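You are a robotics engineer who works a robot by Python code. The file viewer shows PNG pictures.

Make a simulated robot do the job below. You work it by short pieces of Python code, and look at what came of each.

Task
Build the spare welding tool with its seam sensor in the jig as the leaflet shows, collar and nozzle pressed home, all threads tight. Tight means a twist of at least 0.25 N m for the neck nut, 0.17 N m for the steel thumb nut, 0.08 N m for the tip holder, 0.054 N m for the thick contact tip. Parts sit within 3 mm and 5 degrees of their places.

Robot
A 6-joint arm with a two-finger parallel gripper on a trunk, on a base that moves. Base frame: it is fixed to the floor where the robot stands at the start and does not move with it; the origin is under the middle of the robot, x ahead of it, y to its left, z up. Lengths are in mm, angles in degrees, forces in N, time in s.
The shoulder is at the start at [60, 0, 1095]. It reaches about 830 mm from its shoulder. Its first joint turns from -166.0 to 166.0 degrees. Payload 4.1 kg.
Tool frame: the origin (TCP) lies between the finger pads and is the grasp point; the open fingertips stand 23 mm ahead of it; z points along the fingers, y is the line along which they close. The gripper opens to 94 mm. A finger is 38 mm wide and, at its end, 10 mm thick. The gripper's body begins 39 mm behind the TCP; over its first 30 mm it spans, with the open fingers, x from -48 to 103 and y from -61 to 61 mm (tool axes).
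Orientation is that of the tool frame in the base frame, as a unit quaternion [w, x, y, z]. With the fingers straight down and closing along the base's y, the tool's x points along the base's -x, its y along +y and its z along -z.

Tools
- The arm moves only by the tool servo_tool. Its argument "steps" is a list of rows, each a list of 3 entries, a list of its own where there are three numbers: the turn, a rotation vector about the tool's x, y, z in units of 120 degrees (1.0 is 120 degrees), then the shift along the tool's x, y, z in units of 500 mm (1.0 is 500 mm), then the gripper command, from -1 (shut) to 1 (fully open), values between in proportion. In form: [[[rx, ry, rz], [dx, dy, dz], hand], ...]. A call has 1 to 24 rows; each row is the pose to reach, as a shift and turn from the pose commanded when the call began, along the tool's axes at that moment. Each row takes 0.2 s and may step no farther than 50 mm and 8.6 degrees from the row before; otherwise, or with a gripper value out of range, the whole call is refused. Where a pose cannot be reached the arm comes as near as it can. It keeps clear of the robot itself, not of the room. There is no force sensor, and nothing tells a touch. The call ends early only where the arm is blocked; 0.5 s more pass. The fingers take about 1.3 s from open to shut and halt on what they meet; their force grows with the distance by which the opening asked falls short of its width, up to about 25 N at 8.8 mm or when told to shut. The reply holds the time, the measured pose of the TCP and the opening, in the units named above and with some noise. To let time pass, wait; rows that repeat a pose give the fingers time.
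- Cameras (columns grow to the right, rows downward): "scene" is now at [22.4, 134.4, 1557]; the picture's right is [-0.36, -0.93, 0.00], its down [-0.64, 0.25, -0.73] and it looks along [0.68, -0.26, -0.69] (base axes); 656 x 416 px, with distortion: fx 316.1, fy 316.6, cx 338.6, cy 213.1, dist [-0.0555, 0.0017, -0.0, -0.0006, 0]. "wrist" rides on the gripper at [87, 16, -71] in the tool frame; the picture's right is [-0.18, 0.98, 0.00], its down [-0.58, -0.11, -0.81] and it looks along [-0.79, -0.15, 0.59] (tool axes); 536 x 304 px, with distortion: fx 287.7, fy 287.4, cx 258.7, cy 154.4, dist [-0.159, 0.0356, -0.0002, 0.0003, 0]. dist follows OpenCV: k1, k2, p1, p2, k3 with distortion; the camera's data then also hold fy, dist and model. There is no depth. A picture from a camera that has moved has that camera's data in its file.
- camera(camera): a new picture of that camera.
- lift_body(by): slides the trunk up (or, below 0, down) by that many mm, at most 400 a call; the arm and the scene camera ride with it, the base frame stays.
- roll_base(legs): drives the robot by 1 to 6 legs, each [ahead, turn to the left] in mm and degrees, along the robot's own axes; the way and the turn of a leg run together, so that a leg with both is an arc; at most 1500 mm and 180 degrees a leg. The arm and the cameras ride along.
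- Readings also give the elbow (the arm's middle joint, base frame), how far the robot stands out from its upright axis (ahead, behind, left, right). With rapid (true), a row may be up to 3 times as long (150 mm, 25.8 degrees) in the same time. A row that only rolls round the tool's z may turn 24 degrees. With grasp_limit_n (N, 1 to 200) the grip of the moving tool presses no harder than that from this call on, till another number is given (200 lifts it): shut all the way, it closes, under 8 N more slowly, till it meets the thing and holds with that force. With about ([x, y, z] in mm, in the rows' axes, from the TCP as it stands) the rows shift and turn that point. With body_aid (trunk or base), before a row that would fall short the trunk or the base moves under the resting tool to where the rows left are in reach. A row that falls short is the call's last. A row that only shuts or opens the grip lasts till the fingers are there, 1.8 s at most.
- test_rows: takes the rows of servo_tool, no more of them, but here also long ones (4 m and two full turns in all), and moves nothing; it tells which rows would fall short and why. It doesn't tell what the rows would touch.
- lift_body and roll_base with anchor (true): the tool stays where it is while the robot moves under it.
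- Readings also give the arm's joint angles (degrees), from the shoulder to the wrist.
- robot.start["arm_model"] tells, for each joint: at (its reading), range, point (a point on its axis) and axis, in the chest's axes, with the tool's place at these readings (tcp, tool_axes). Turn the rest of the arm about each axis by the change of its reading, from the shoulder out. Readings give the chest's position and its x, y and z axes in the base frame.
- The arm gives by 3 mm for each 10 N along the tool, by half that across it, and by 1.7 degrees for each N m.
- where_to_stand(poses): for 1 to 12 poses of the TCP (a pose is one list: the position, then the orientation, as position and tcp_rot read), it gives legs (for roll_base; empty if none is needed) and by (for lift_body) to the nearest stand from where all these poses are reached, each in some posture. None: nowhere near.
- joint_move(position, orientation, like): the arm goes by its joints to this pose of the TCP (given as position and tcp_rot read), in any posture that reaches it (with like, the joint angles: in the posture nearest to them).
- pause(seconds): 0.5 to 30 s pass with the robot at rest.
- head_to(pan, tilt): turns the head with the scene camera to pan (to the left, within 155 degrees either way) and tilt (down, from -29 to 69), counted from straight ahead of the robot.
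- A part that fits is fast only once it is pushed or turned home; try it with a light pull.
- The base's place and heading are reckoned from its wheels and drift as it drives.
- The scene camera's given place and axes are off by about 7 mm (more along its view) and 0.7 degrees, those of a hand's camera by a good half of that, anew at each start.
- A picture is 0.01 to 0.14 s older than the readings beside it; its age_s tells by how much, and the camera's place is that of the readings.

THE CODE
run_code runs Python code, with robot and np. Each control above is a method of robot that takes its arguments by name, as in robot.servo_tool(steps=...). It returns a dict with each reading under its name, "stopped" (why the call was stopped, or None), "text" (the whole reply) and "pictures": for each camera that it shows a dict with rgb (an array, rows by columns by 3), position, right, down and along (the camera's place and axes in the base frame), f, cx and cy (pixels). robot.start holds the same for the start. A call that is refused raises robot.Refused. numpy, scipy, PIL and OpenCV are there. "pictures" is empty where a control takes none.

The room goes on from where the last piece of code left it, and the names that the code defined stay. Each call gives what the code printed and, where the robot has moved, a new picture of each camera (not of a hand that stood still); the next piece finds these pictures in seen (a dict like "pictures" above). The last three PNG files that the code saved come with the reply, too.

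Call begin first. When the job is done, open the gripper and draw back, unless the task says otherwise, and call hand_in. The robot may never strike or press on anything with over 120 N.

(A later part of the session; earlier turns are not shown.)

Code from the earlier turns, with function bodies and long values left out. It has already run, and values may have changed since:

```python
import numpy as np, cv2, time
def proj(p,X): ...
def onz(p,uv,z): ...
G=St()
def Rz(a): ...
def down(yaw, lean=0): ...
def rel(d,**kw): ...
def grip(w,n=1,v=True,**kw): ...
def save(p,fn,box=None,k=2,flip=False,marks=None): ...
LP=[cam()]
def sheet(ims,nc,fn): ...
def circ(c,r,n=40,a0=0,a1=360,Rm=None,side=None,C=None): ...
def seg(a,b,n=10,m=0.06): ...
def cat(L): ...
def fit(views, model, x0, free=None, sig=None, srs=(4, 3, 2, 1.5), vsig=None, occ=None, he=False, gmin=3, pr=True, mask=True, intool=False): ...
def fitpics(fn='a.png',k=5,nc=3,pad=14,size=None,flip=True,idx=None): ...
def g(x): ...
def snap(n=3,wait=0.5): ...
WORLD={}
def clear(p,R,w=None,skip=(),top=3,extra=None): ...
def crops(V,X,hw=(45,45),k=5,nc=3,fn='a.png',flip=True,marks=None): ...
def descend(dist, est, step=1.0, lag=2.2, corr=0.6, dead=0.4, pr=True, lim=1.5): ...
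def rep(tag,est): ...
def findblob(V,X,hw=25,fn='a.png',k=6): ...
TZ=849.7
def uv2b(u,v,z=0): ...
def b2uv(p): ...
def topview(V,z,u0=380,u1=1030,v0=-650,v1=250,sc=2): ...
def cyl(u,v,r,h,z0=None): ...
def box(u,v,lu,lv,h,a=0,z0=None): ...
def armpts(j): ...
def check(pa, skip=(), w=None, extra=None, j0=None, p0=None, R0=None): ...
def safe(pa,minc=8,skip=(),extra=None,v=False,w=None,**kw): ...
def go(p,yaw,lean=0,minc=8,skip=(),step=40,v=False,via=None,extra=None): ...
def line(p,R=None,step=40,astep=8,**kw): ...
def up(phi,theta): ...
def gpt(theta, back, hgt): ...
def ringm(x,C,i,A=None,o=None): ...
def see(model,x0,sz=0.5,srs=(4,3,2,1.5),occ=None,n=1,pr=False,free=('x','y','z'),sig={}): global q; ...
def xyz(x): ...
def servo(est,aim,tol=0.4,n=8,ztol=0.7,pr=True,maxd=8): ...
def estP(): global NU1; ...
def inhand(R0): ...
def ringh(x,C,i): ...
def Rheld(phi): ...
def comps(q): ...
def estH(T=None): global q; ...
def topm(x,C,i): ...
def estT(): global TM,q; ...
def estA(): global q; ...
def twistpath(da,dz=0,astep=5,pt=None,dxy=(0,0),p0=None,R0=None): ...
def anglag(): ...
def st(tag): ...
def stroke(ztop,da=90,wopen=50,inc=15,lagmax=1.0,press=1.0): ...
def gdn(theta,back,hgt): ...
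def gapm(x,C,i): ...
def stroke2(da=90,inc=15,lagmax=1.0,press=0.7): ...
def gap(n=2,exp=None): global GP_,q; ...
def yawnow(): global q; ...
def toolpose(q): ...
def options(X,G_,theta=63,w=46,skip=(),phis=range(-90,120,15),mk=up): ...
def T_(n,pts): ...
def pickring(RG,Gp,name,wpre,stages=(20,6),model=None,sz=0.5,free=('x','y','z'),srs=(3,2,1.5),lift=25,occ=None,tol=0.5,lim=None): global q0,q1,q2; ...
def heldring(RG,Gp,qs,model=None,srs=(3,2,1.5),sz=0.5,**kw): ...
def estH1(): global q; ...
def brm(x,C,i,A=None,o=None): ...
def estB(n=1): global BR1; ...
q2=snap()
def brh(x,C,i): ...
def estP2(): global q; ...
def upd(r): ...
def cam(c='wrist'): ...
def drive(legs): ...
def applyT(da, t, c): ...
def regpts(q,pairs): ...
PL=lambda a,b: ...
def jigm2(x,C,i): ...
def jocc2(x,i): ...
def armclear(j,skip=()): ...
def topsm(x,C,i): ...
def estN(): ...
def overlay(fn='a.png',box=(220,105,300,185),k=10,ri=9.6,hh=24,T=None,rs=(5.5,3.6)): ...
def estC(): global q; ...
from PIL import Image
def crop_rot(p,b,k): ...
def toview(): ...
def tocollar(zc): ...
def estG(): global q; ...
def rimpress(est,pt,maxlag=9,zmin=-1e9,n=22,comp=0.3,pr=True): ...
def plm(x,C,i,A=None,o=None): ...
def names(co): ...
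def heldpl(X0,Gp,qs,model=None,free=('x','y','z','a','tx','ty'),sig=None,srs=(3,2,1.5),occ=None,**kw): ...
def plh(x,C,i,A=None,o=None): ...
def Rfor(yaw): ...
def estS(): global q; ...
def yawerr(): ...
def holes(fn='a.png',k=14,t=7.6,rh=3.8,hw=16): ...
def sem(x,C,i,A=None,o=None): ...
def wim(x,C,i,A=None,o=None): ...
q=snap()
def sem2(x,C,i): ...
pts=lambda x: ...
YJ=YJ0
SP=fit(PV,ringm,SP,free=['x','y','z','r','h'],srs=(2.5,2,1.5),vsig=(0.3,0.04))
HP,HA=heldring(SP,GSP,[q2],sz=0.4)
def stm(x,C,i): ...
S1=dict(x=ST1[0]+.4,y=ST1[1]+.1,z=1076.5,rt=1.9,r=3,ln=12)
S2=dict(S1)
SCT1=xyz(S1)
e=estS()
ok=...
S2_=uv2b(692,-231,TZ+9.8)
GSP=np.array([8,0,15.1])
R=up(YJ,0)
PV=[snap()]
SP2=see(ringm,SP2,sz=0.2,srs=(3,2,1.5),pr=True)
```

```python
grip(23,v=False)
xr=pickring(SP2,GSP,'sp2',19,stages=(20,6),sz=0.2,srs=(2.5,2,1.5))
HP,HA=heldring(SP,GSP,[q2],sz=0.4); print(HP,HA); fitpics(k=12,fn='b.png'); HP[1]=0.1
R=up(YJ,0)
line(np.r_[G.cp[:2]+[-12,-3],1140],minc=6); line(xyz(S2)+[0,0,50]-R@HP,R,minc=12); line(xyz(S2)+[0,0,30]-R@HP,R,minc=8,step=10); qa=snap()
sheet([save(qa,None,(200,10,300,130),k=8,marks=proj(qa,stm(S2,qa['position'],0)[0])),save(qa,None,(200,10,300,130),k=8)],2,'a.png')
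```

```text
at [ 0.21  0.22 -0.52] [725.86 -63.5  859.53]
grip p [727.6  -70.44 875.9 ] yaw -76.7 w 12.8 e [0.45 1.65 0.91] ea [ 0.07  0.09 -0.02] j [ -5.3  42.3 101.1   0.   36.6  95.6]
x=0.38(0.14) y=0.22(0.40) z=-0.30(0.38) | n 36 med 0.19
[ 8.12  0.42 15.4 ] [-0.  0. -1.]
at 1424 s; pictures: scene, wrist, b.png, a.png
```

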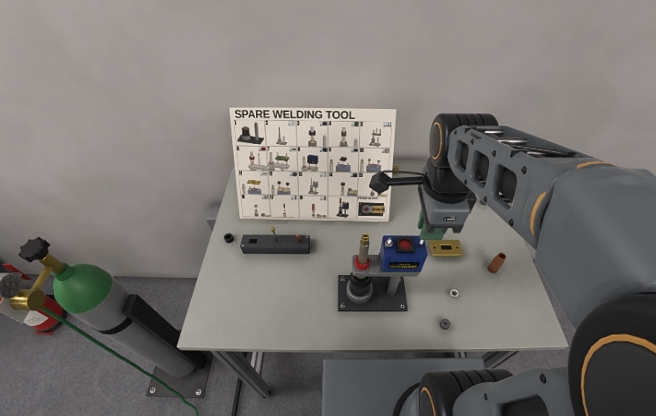

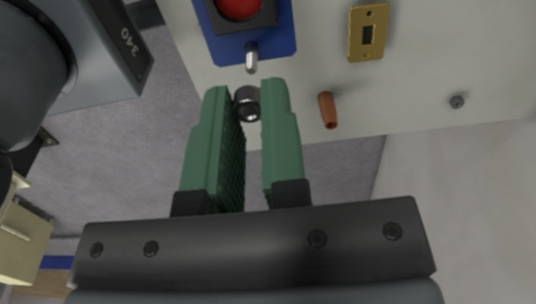

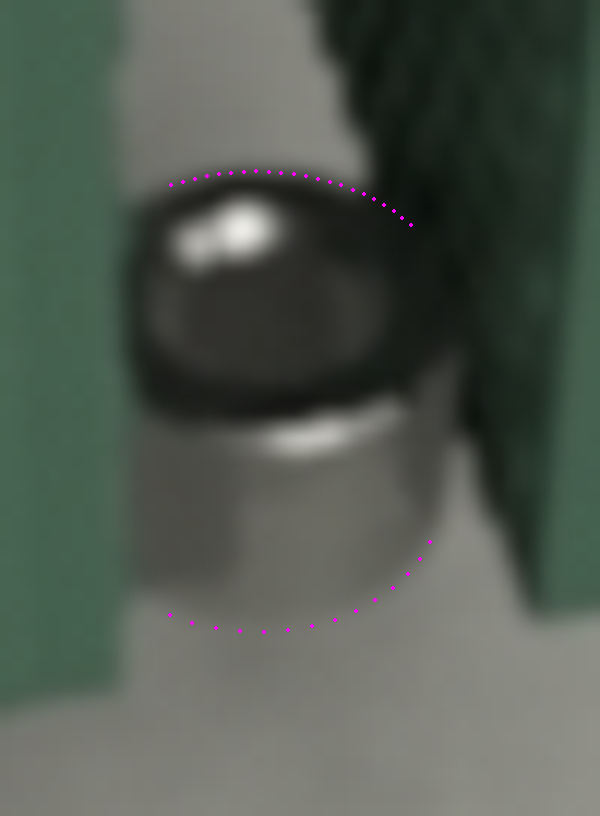

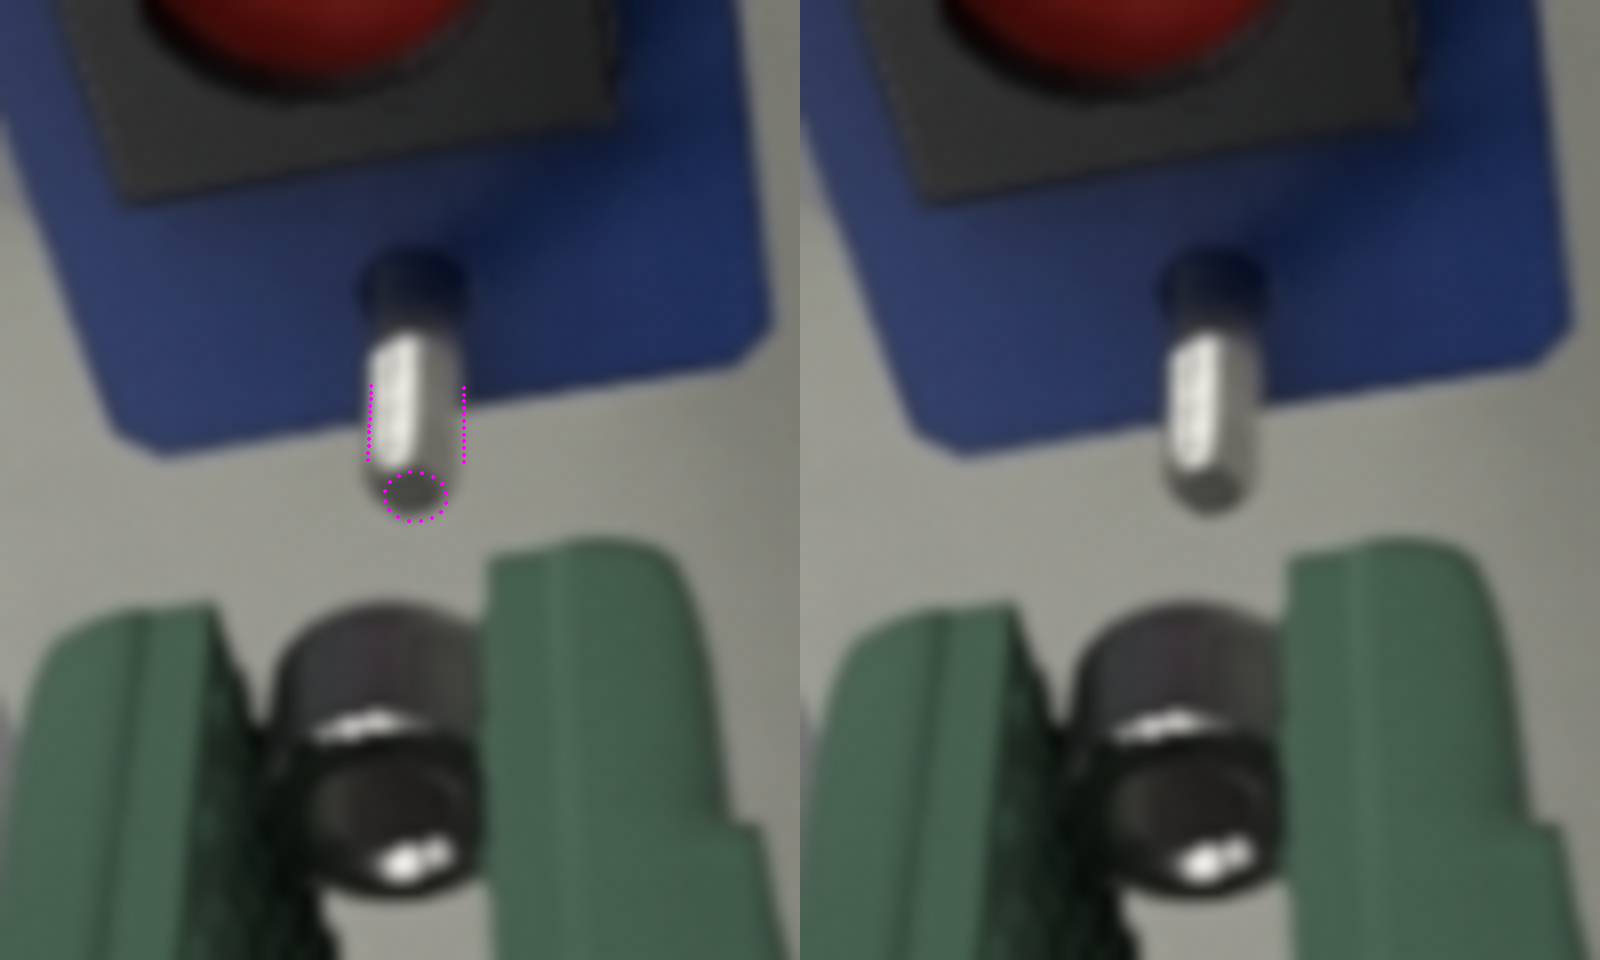

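```python
pp=proj(qa,xyz(S2)[None])[0]; dS=onz(qa,pp+[-.4,-.4],S2['z'])-xyz(S2); print(dS); S2.update(x=S2['x']+dS[0],y=S2['y']+dS[1])
SCT1=xyz(S2); HP[1]=0.2
print(clear(SCT1+[0,0,-13.7]-R@HP,R,14,()))
e=estS(); rel([-e[0],-e[1],17-e[2]],step=6,v=False); servo(estS,[0,0,12],tol=0.4,maxd=8,pr=False)
ok=descend(9,estS,step=1.3,lag=2.2)
if ok: ok=descend(13,estS,step=2.6,lag=2.4)
if ok:
    descend(7,estS,step=1,lag=1.8); qa=q
    if estS()[2]<-12.5:
        rel([0,0,2.0],v=False); grip(26,v=False); line(G.cp+[0,0,45],minc=1,step=8,skip=('sensor',)); qb=snap()
        sheet([save(qa,None,(200,50,320,170),k=6),save(qb,None,(190,0,310,120),k=6)],2,'a.png')
```

```text
[-0.2   0.24  0.  ]
[(2.2, 'sensor'), (2.8, 'filt'), (3.6, 'st2')]
  e [ 0.19  0.09 10.63] lag 0.53 cmd [ 0.   -0.88 -1.29] w 12.8
  e [0.39 0.46 9.48] lag 0.66 cmd [ 0.   -0.88 -2.57] w 12.8
  e [0.05 0.13 8.3 ] lag 0.77 cmd [ 0.   -1.15 -3.86] w 12.8
  e [-0.59 -0.99  7.03] lag 0.78 cmd [ 0.   -1.15 -5.14] w 12.8
  e [ 0.52 -0.39  5.74] lag 0.78 cmd [ 0.35 -0.56 -6.43] w 12.8
  e [-0.45 -0.36  4.03] lag 0.36 cmd [ 0.04 -0.56 -7.71] w 12.8
  e [ 0.32 -0.21  2.73] lag 0.34 cmd [ 0.31 -0.56 -9.  ] w 12.8
  e [ 0.23 -0.24 -0.2 ] lag -0.33 cmd [ 0.   0.  -2.6] w 12.8
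  e [ 0.43 -0.44 -2.22] lag 0.25 cmd [ 0.   0.  -5.2] w 12.8
  e [ 0.31 -0.32 -4.02] lag 1.05 cmd [-0.26  0.27 -7.8 ] w 12.8
  e [ 0.3   0.62 -7.11] lag 0.56 cmd [ -0.26   0.27 -10.4 ] w 12.8
  e [ 0.38 -0.18 -9.06] lag 1.21 cmd [ -0.26  -0.11 -13.  ] w 12.8
  e [-0.47 -0.08 -9.99] lag 0.05 cmd [-0.24  0.   -1.  ] w 12.8
  e [ -0.3   -0.26 -11.05] lag -0.01 cmd [ 0.04  0.   -2.  ] w 12.8
  e [ -0.4    0.19 -12.29] lag -0.25 cmd [ 0.04  0.   -3.  ] w 12.8
  e [  0.6    0.2  -13.07] lag -0.02 cmd [ 0.28  0.   -4.  ] w 12.8
  e [  0.24   0.07 -13.43] lag 0.62 cmd [-0.08  0.   -5.  ] w 12.8
  e [  0.93  -0.13 -13.06] lag 1.98 cmd [-0.08  0.   -6.  ] w 12.8
  lagging: stop
at 1456 s; pictures: scene, wrist, a.png
```

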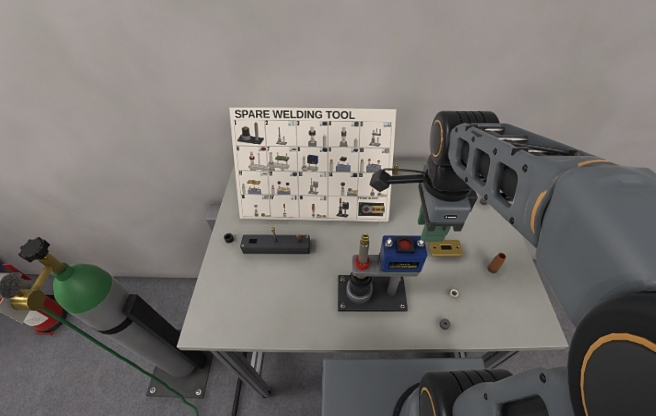

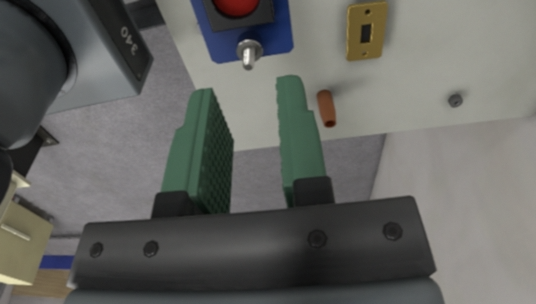

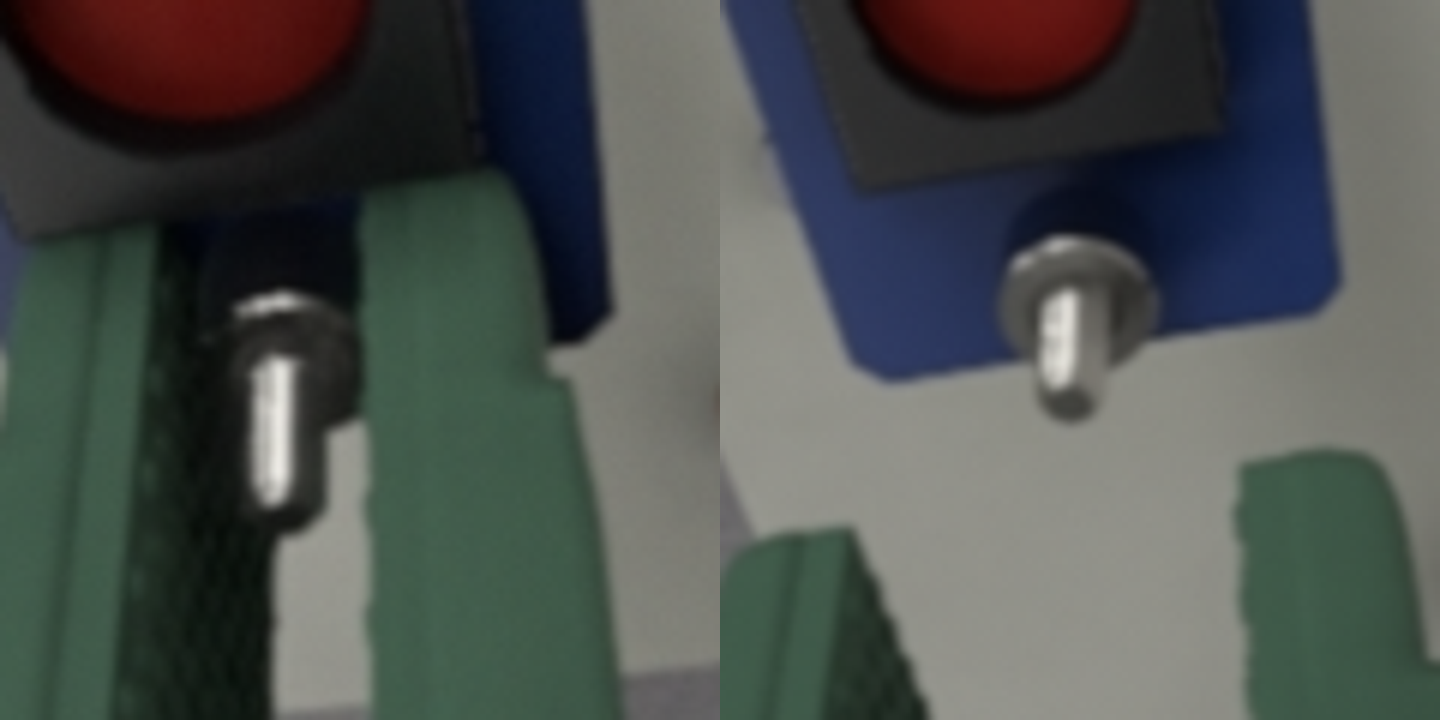

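```python
WORLD['spb']=cyl(*b2uv(xyz(S2))[:2],7,1063-TZ)
for k_ in ('spa','spb'): WORLD[k_]=WORLD[k_][:4]+(1053,1063)
GO0=uv2b(633.4,-392,868.5); grip(66,v=False)
line(np.r_[G.cp[:2],1140],minc=5)
R=up(YJ,0); line(GO0+[0,0,270],R,minc=10); line(GO0+[0,0,35]+Rz(YJ)@[45,0,0],R,minc=10); OV_=[snap()]
R=up(YJ,35); line(GO0+[0,0,45]-R@gpt(35,-5,0),R,minc=10); OV_.append(snap())
crops(OV_,GO0,hw=(75,85),k=5,nc=2)
a_=crop_rot(LP[5],(370,70,536,200),6); b_=crop_rot(LP[4],(175,15,295,100),8)
im=Image.new('RGB',(a_.width+b_.width,a_.height)); im.paste(a_,(0,0)); im.paste(b_,(a_.width,0)); im.save('b.png')
```

```text
at 1463 s; pictures: scene, wrist, a.png, b.png
```

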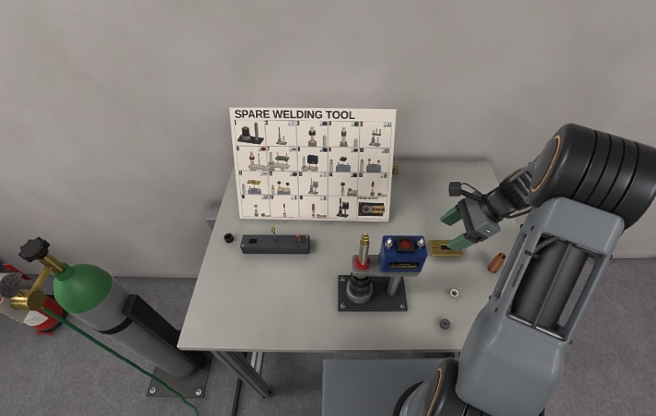

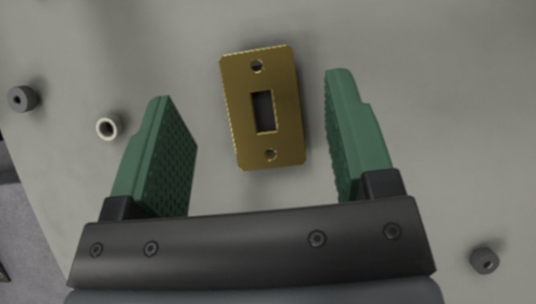

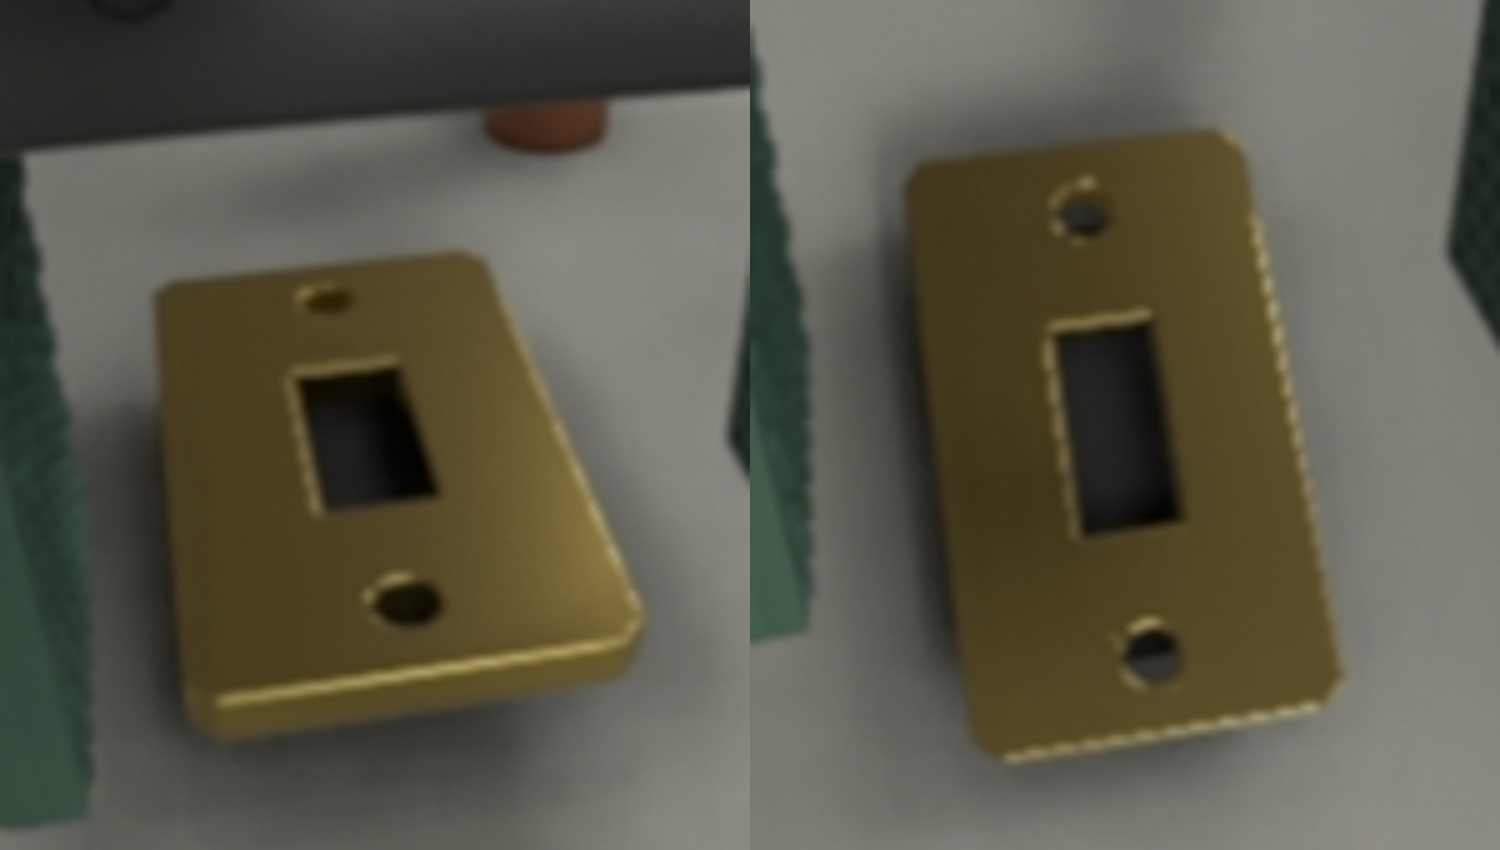

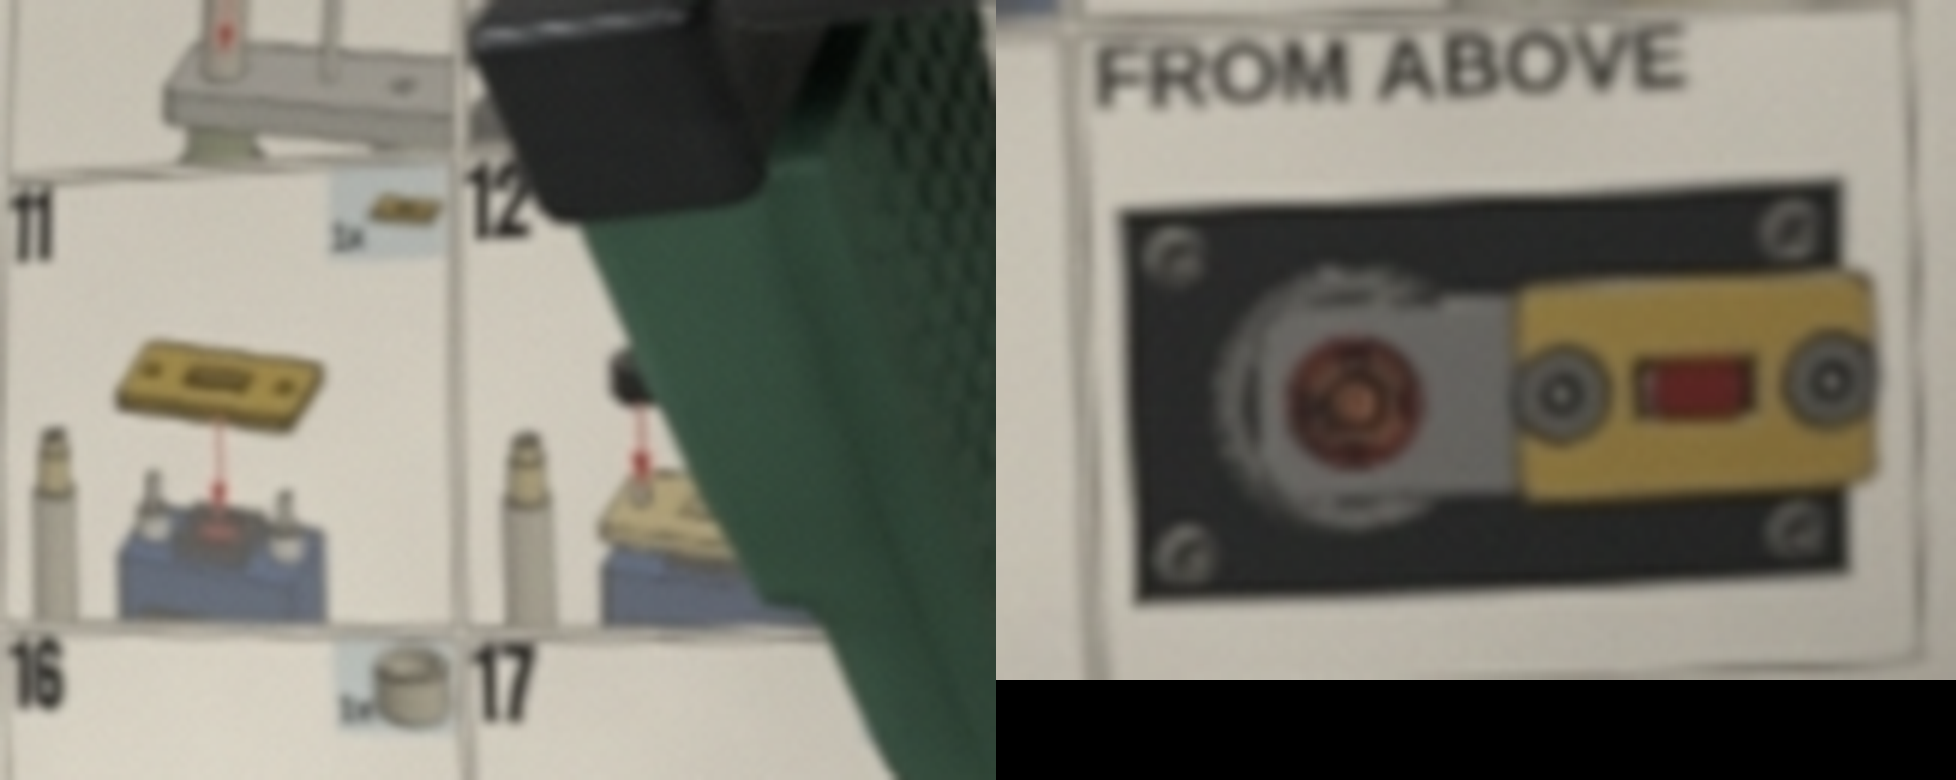

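```python
def gom(x,C,i,A=None,o=None):
    A=(np.eye(3) if A is None else A)@Rz(x['a']); o=xyz(x) if o is None else o; P=lambda u,v,w:o+A@[u,v,w]
    L=[]; Cl=A.T@(C-o); c=5
    for sg in (1,-1):
        L.append(seg(P(-x['L']/2+c,sg*x['W']/2,-.4),P(x['L']/2-c,sg*x['W']/2,-.4),20))
        z=-x['h']+.3 if sg*Cl[0]>x['L']/2+10 else -.3; L.append(seg(P(sg*x['L']/2,-x['W']/2+c,z),P(sg*x['L']/2,x['W']/2-c,z),14))
    return cat(L)
GO=dict(x=GO0[0],y=GO0[1],z=868.5,a=YJ,L=80,W=48,h=6)
GO=fit(OV_,gom,GO,free=['x','y','z','a','L','W','h'],srs=(4,3,2,1.5),vsig=(0.3,0.04)); fitpics(k=6,nc=2)
```

```text
x=708.40(0.22) y=-234.22(0.38) z=867.64(0.56) a=103.50(0.14) L=79.29(0.33) W=47.17(0.19) h=7.40(0.33) | n 136 med 0.07
view corr [[-0.22 -0.06  0.    0.    0.    0.  ]
 [ 0.22  0.06 -0.    0.   -0.01 -0.01]]
at 1463 s; pictures: a.png
```

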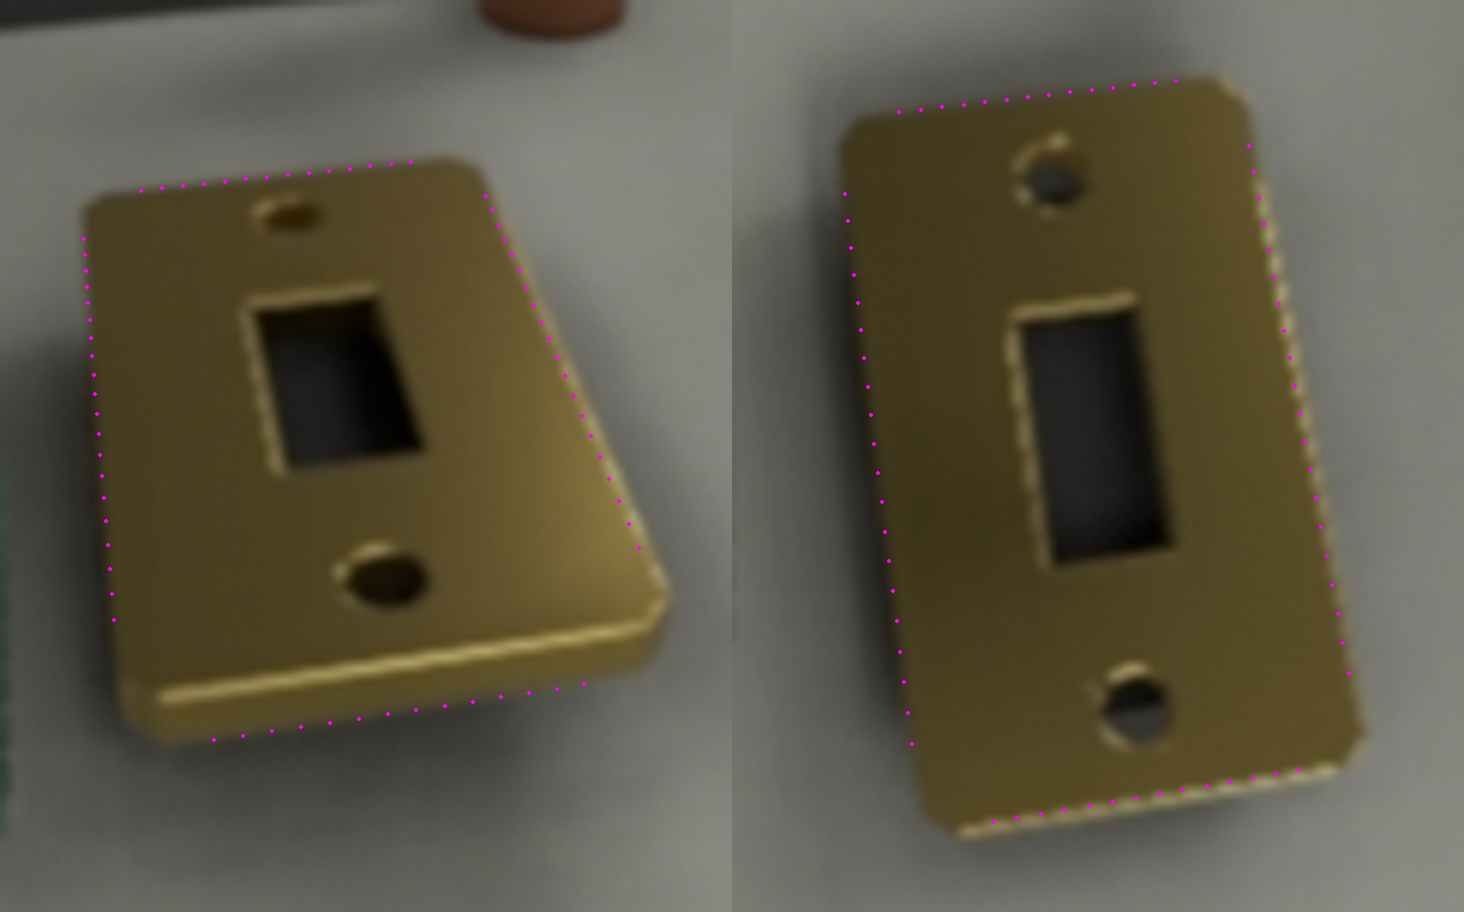

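```python
def chroma(q_,w=(1,0,-1),g=3,off=60,norm=True):
    I=q_['rgb'].astype(np.float32); c_=I@np.array(w,np.float32)
    if norm: c_=c_/(I.mean(2)+15)*80
    c_=np.clip(off+c_*g/2,0,255); q2_=dict(q_); q2_['rgb']=np.dstack([c_]*3).astype(np.uint8)
    for k in list(q2_):
        if isinstance(q2_[k],np.ndarray) and q2_[k].ndim>=2 and q2_[k].shape[:2]==I.shape[:2] and k!='rgb': q2_[k]=np.dstack([c_]*3) if q2_[k].ndim==3 else c_
    return q2_
print({k:(v.shape if hasattr(v,'shape') else type(v)) for k,v in OV_[0].items()})
G.pre=None
def see(model,x0,sz=0.5,srs=(4,3,2,1.5),occ=None,n=1,pr=False,free=('x','y','z'),sig={}):
    global q
    q=snap(n,wait=0.5); sg=dict(z=sz); sg.update(sig); return fit([G.pre(q) if G.pre else q],model,x0,free=list(free),sig=sg,srs=srs,occ=occ,pr=pr)
GO=fit([chroma(k_) for k_ in OV_],gom,GO,free=['x','y','z','a','L','W','h'],srs=(4,3,2,1.5),vsig=(0.3,0.04)); fitpics(k=6,nc=2)
```

```text
{'position': (3,), 'right': (3,), 'down': (3,), 'along': (3,), 'f': <class 'float'>, 'cx': <class 'float'>, 'cy': <class 'float'>, 'fy': <class 'float'>, 'dist': (5,), 'model': <class 'str'>, 'age_s': <class 'float'>, 'rgb': (304, 536, 3), 'tp': (3,), 'tR': (3, 3), 'w': <class 'float'>, 'f32': (304, 536, 3), 'cp': (3,), 'cR': (3, 3), 'j': (7,), 'chest': <class 'tuple'>, 'rawpos': (3,), 'rawR': (3, 3), 'P': (3,), 'Rt': (3, 3)}
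x=708.46(0.22) y=-234.01(0.37) z=867.30(0.56) a=103.61(0.15) L=79.24(0.33) W=48.15(0.19) h=6.49(0.32) | n 136 med 0.11
view corr [[-0.15 -0.07 -0.05 -0.   -0.    0.  ]
 [ 0.15  0.07  0.05  0.   -0.   -0.  ]]
at 1463 s; pictures: a.png
```

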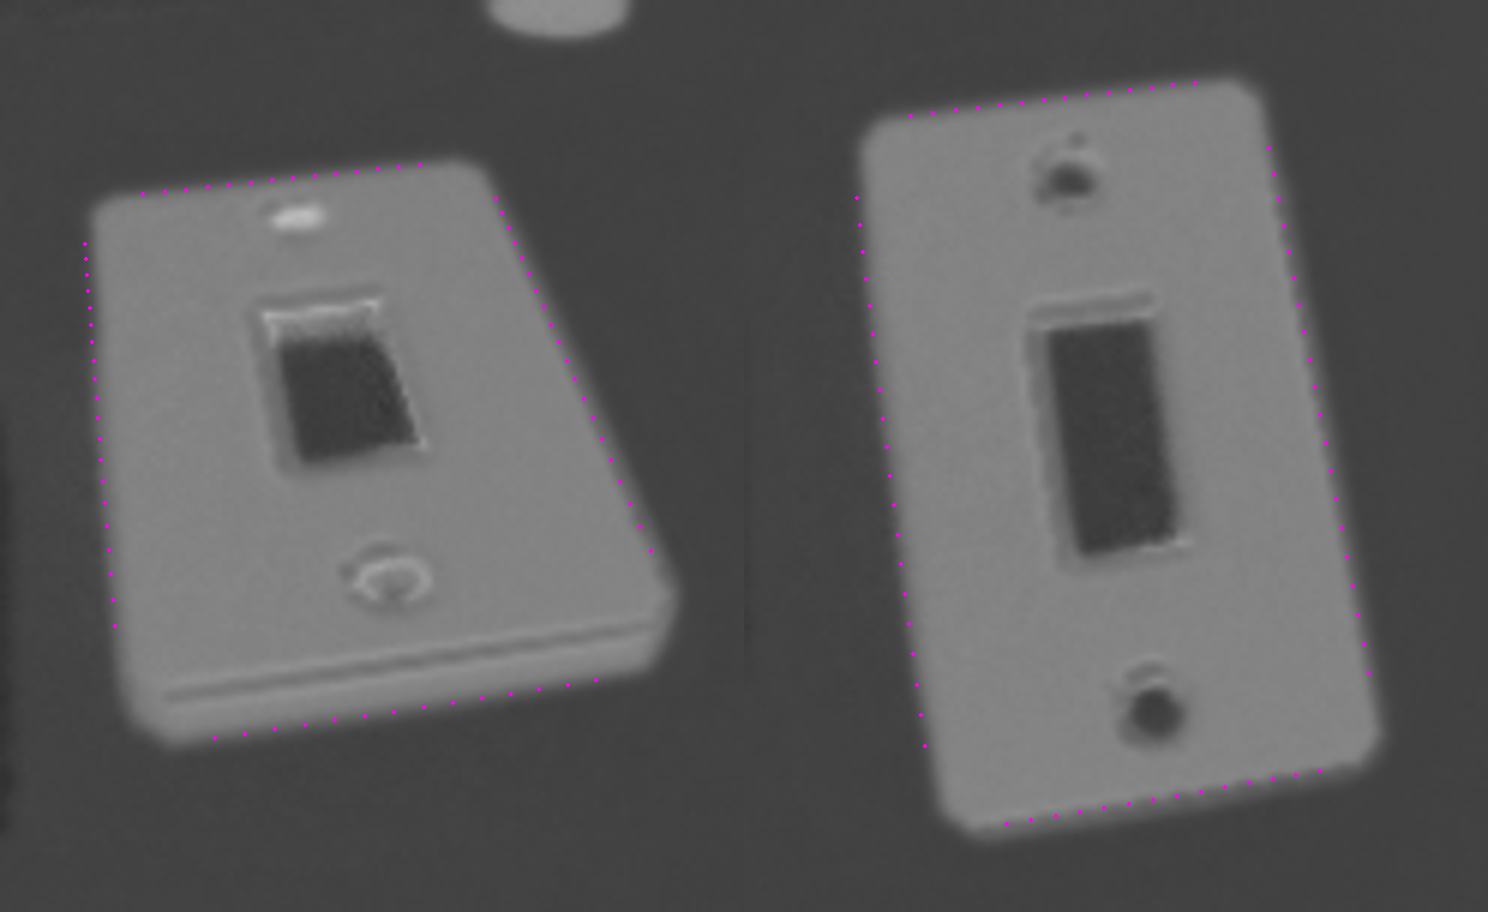

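```python
GO.update(L=79.6,W=47.8,h=6.3,z=867.6); GGO=np.array([0,0,13.1]); R=up(GO['a'],0)
WORLD['gold']=('b',xyz(GO)-[0,0,3],Rz(GO['a']),np.array([40,24,3.]))
line(xyz(GO)+[0,0,45]-R@GGO,R,minc=8); grip(62,v=False)
G.pre=chroma
xr=pickring(GO,GGO,'gold',54,stages=(25,9),model=gom,free=('x','y','z','a'),sz=0.3); G.pre=None
WORLD['rest']=('b',np.r_[xyz(GO)[:2],856],Rz(GO['a']),np.array([32,18,6.]))
line(G.cp+[0,0,60],minc=3); qa=snap()
HP,HM,xh=heldpl(xr,GGO,[chroma(qa)],model=gom,sig=dict(z=.7,tx=.3,ty=.3)); HA=HM[:,2]; print(HP,HM)
c_=qa['P']+qa['Rt']@HP; A_=qa['Rt']@HM
sheet([save(qa,None,(170,0,340,190),k=5,marks=proj(qa,np.r_[gom(dict(xh,a=0),qa['position'],0,A=A_,o=c_)[0],circ(c_+A_[:,0]*30,4.2,20)[0],circ(c_-A_[:,0]*30,4.2,20)[0]])),save(qa,None,(170,0,340,190),k=5)],2,'a.png')
```

```text
at [ 0.16 -0.13 -0.2 ] [ 707.55 -233.89  867.64]
grip p [ 707.74 -234.33  880.8 ] yaw -76.7 w 47.7 e [ 1.01  0.39 -0.53] ea [-0.09  0.07 -0.28] j [ 15.1  36.3 112.   -0.2  31.8  75.2]
x=-0.44(0.11) y=-0.02(0.20) z=0.03(0.23) a=103.25(0.21) tx=0.23(0.23) ty=-0.16(0.18) | n 40 med 0.08
[ 0.08 -0.43 13.07] [[ 1.    0.   -0.01]
 [ 0.   -1.    0.  ]
 [-0.01 -0.   -1.  ]]
at 1481 s; pictures: scene, wrist, a.png
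```

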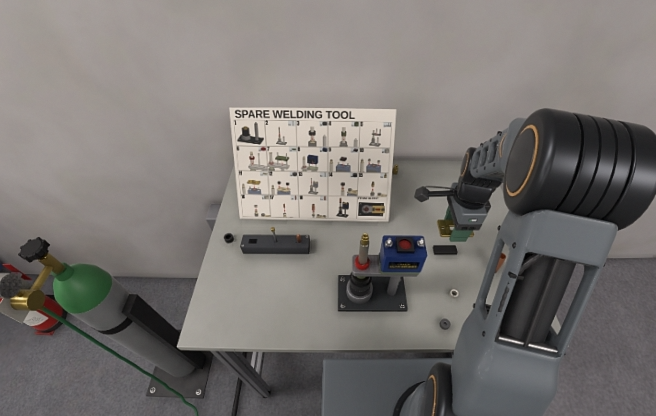

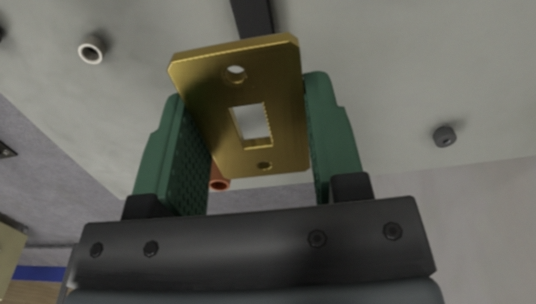

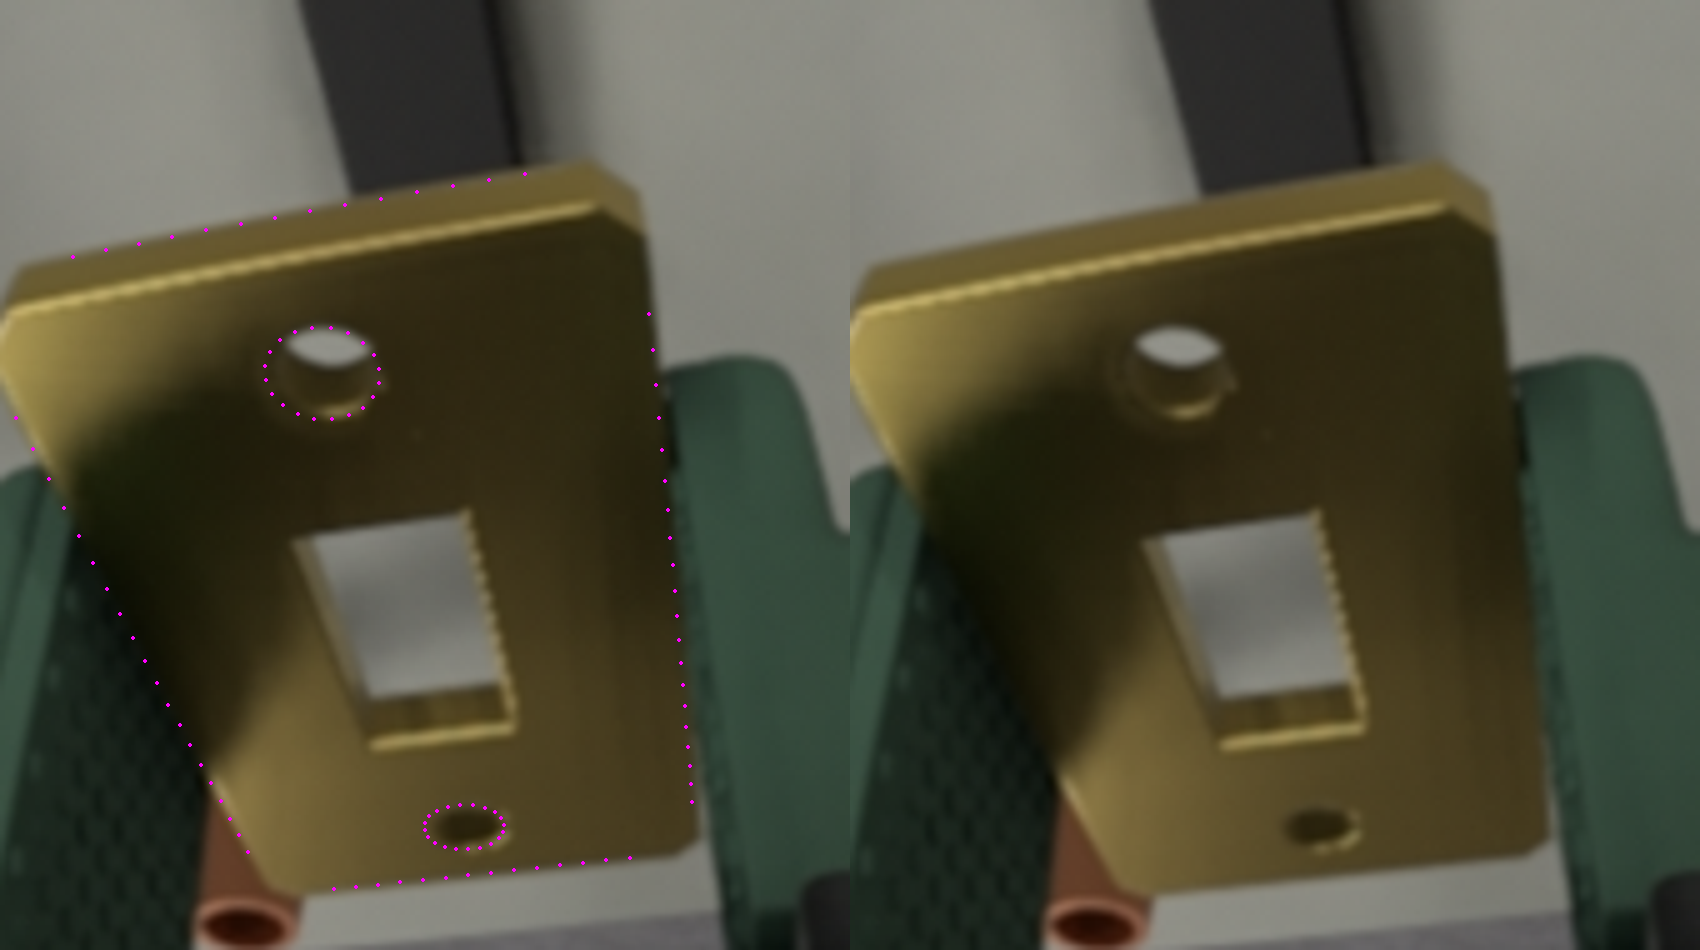

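```python
HP=np.array([0.05,0.05,13.1]); HM=np.diag([1.,-1,-1]); HA=HM[:,2]
SCT1=(xyz(S1)+xyz(S2))/2; YJ=np.degrees(np.arctan2(*(xyz(S1)-xyz(S2))[[1,0]])); print(YJ); R=Rfor(YJ)
line(np.r_[G.cp[:2],1150],minc=10); line(SCT1+[0,0,50]-R@HP,R,minc=12); line(SCT1+[0,0,18]-R@HP,R,minc=5,step=10)
print(clear(SCT1+[0,0,-7.5]-R@HP,R,48,()))
servo(estS,[0,0,8.5],tol=0.4,maxd=14,pr=False); print(yawerr()); qa=q
ok=descend(9,estS,step=1.1,lag=2.2); qb=q
sheet([save(k_,None,(170,0,340,190),k=5) for k_ in (qa,qb)],2,'a.png')
```

```text
103.21992819180294
[(6.1, 'sensor'), (7.7, 'filt'), (19.3, 'spa')]
0.18811301263684754
  e [-0.76  0.74  8.53] lag 0.55 cmd [ 0.  0. -1.] w 47.7
  e [-0.63 -0.57  6.94] lag -0.03 cmd [ 0.46 -0.45 -2.  ] w 47.7
  e [0.83 0.07 7.  ] lag 1.02 cmd [ 0.83 -0.11 -3.  ] w 47.7
  e [-0.02 -1.04  5.15] lag 0.18 cmd [ 0.34 -0.11 -4.  ] w 47.7
  e [ 0.91 -0.68  4.15] lag 0.17 cmd [ 0.34  0.52 -5.  ] w 47.7
  e [0.91 0.4  2.94] lag -0.04 cmd [-0.21  0.93 -6.  ] w 47.7
  e [-0.28  0.44  2.62] lag 0.65 cmd [-0.75  0.69 -7.  ] w 47.7
  e [0.14 0.59 0.98] lag 0.01 cmd [-0.75  0.42 -8.  ] w 47.7
  e [-0.75 -0.74  0.23] lag 0.26 cmd [-0.75  0.07 -9.  ] w 47.7
at 1501 s; pictures: scene, wrist, a.png
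```

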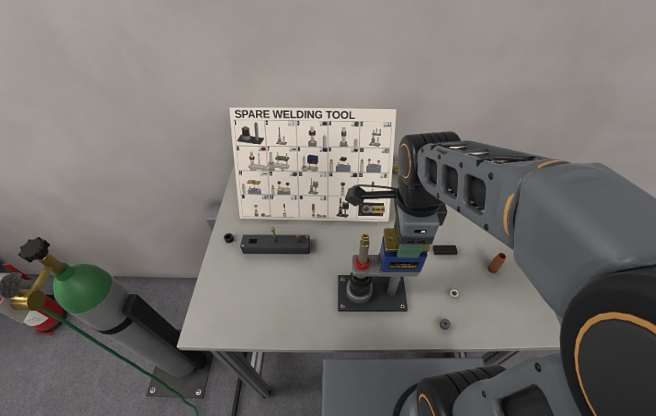

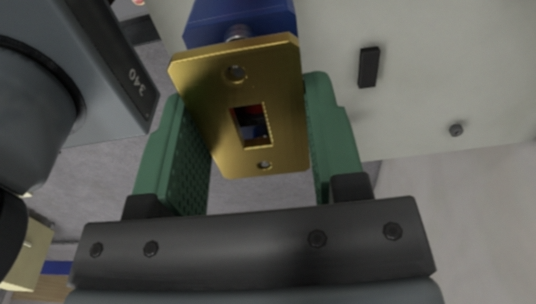

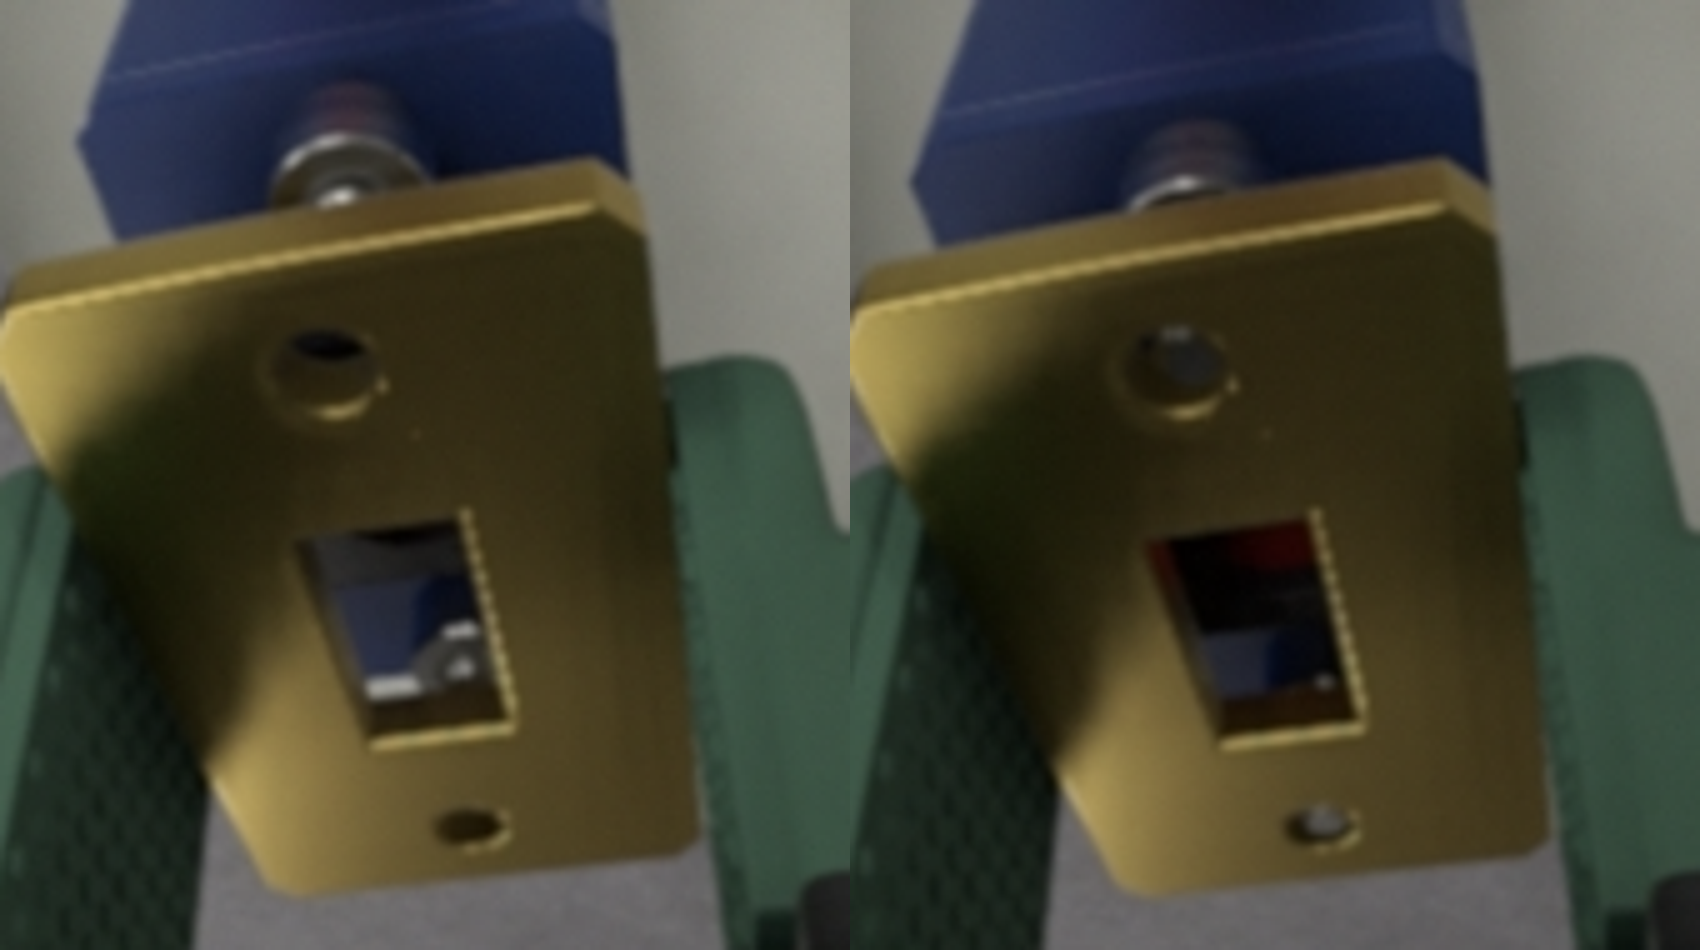

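```python
ok=descend(12,estS,step=1.1,lag=1.9); ztop=(q['P']+q['Rt']@HP)[2]; print('gold top',ztop)
if ztop<1070.5:
    rel([0,0,2.0],v=False); grip(62,v=False); line(G.cp+[0,0,35],minc=1,step=8,skip=('sensor',)); qb=snap()
    WORLD['gold']=('b',np.r_[SCT1[:2],ztop-3],Rz(YJ),np.array([40,24,3.]))
    sheet([save(qb,None,(170,0,340,150),k=7,marks=proj(qb,np.r_[stm(dict(S1,ln=7),qb['position'],0)[0],stm(dict(S2,ln=7),qb['position'],0)[0]]))],1,'a.png')
for nm,(u_,v_) in dict(tn1=(436,-350),tn2=(810,-549)).items():
    print(nm); options(uv2b(u_,v_,TZ+12),np.array([0,0,13.]),0,w=34,skip=(nm,),phis=range(-90,120,30),mk=down)
```

```text
e [-1.06  0.21 -0.42] lag 0.44 cmd [ 0.45  0.44 -1.09] w 47.7
  e [ 0.75  0.33 -1.34] lag 0.61 cmd [ 1.08  0.44 -2.18] w 47.7
  e [ 0.82  0.96 -3.01] lag 0.04 cmd [ 0.63  0.44 -3.27] w 47.7
  e [ 0.17  0.75 -4.45] lag -0.31 cmd [ 0.14 -0.13 -4.36] w 47.7
  e [ 0.59  0.85 -5.07] lag 0.15 cmd [ 0.14 -0.58 -5.45] w 47.7
  e [-0.27 -0.66 -6.46] lag -0.15 cmd [-0.21 -1.1  -6.55] w 47.7
  e [-0.12 -0.32 -7.65] lag -0.24 cmd [-0.21 -0.7  -7.64] w 47.7
  e [-0.49 -0.5  -7.62] lag 0.87 cmd [-0.21 -0.7  -8.73] w 47.7
  e [-0.45 -0.51 -7.97] lag 1.62 cmd [ 0.09 -0.4  -9.82] w 47.7
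  e [ 0.05 -0.69 -7.62] lag 3.06 cmd [  0.36  -0.09 -10.91] w 47.7
  lagging: stop
gold top 1068.883709397868
tn1
tn2
-90 [(147.9, 'rest'), (164.7, 'nozzle')] (array([25., 77., 33.,  0., 70., 79.]), (50.1, 'gold/arm'))
-60 [(158.4, 'rest'), (159.9, 'nozzle')] (array([25., 77., 33.,  0., 70., 49.]), (50.1, 'gold/arm'))
-30 [(122.9, 'rest'), (151.5, 'nozzle')] (array([25., 77., 33.,  0., 70., 19.]), (50.1, 'gold/arm'))
0 [(109.9, 'nozzle'), (120.5, 'rest')] (array([ 25.,  77.,  33.,   0.,  70., -11.]), (50.1, 'gold/arm'))
30 [(110.1, 'nozzle'), (149.5, 'rest')] (array([ 25.,  77.,  33.,   0.,  70., -41.]), (50.1, 'gold/arm'))
60 [(152.1, 'rest'), (153.3, 'nozzle')] (array([ 25.,  77.,  33.,   0.,  70., -71.]), (50.1, 'gold/arm'))
90 [(147.9, 'rest'), (164.7, 'nozzle')] (array([  25.,   77.,   33.,    0.,   70., -101.]), (50.1, 'gold/arm'))
at 1514 s; pictures: scene, wrist, a.png
```

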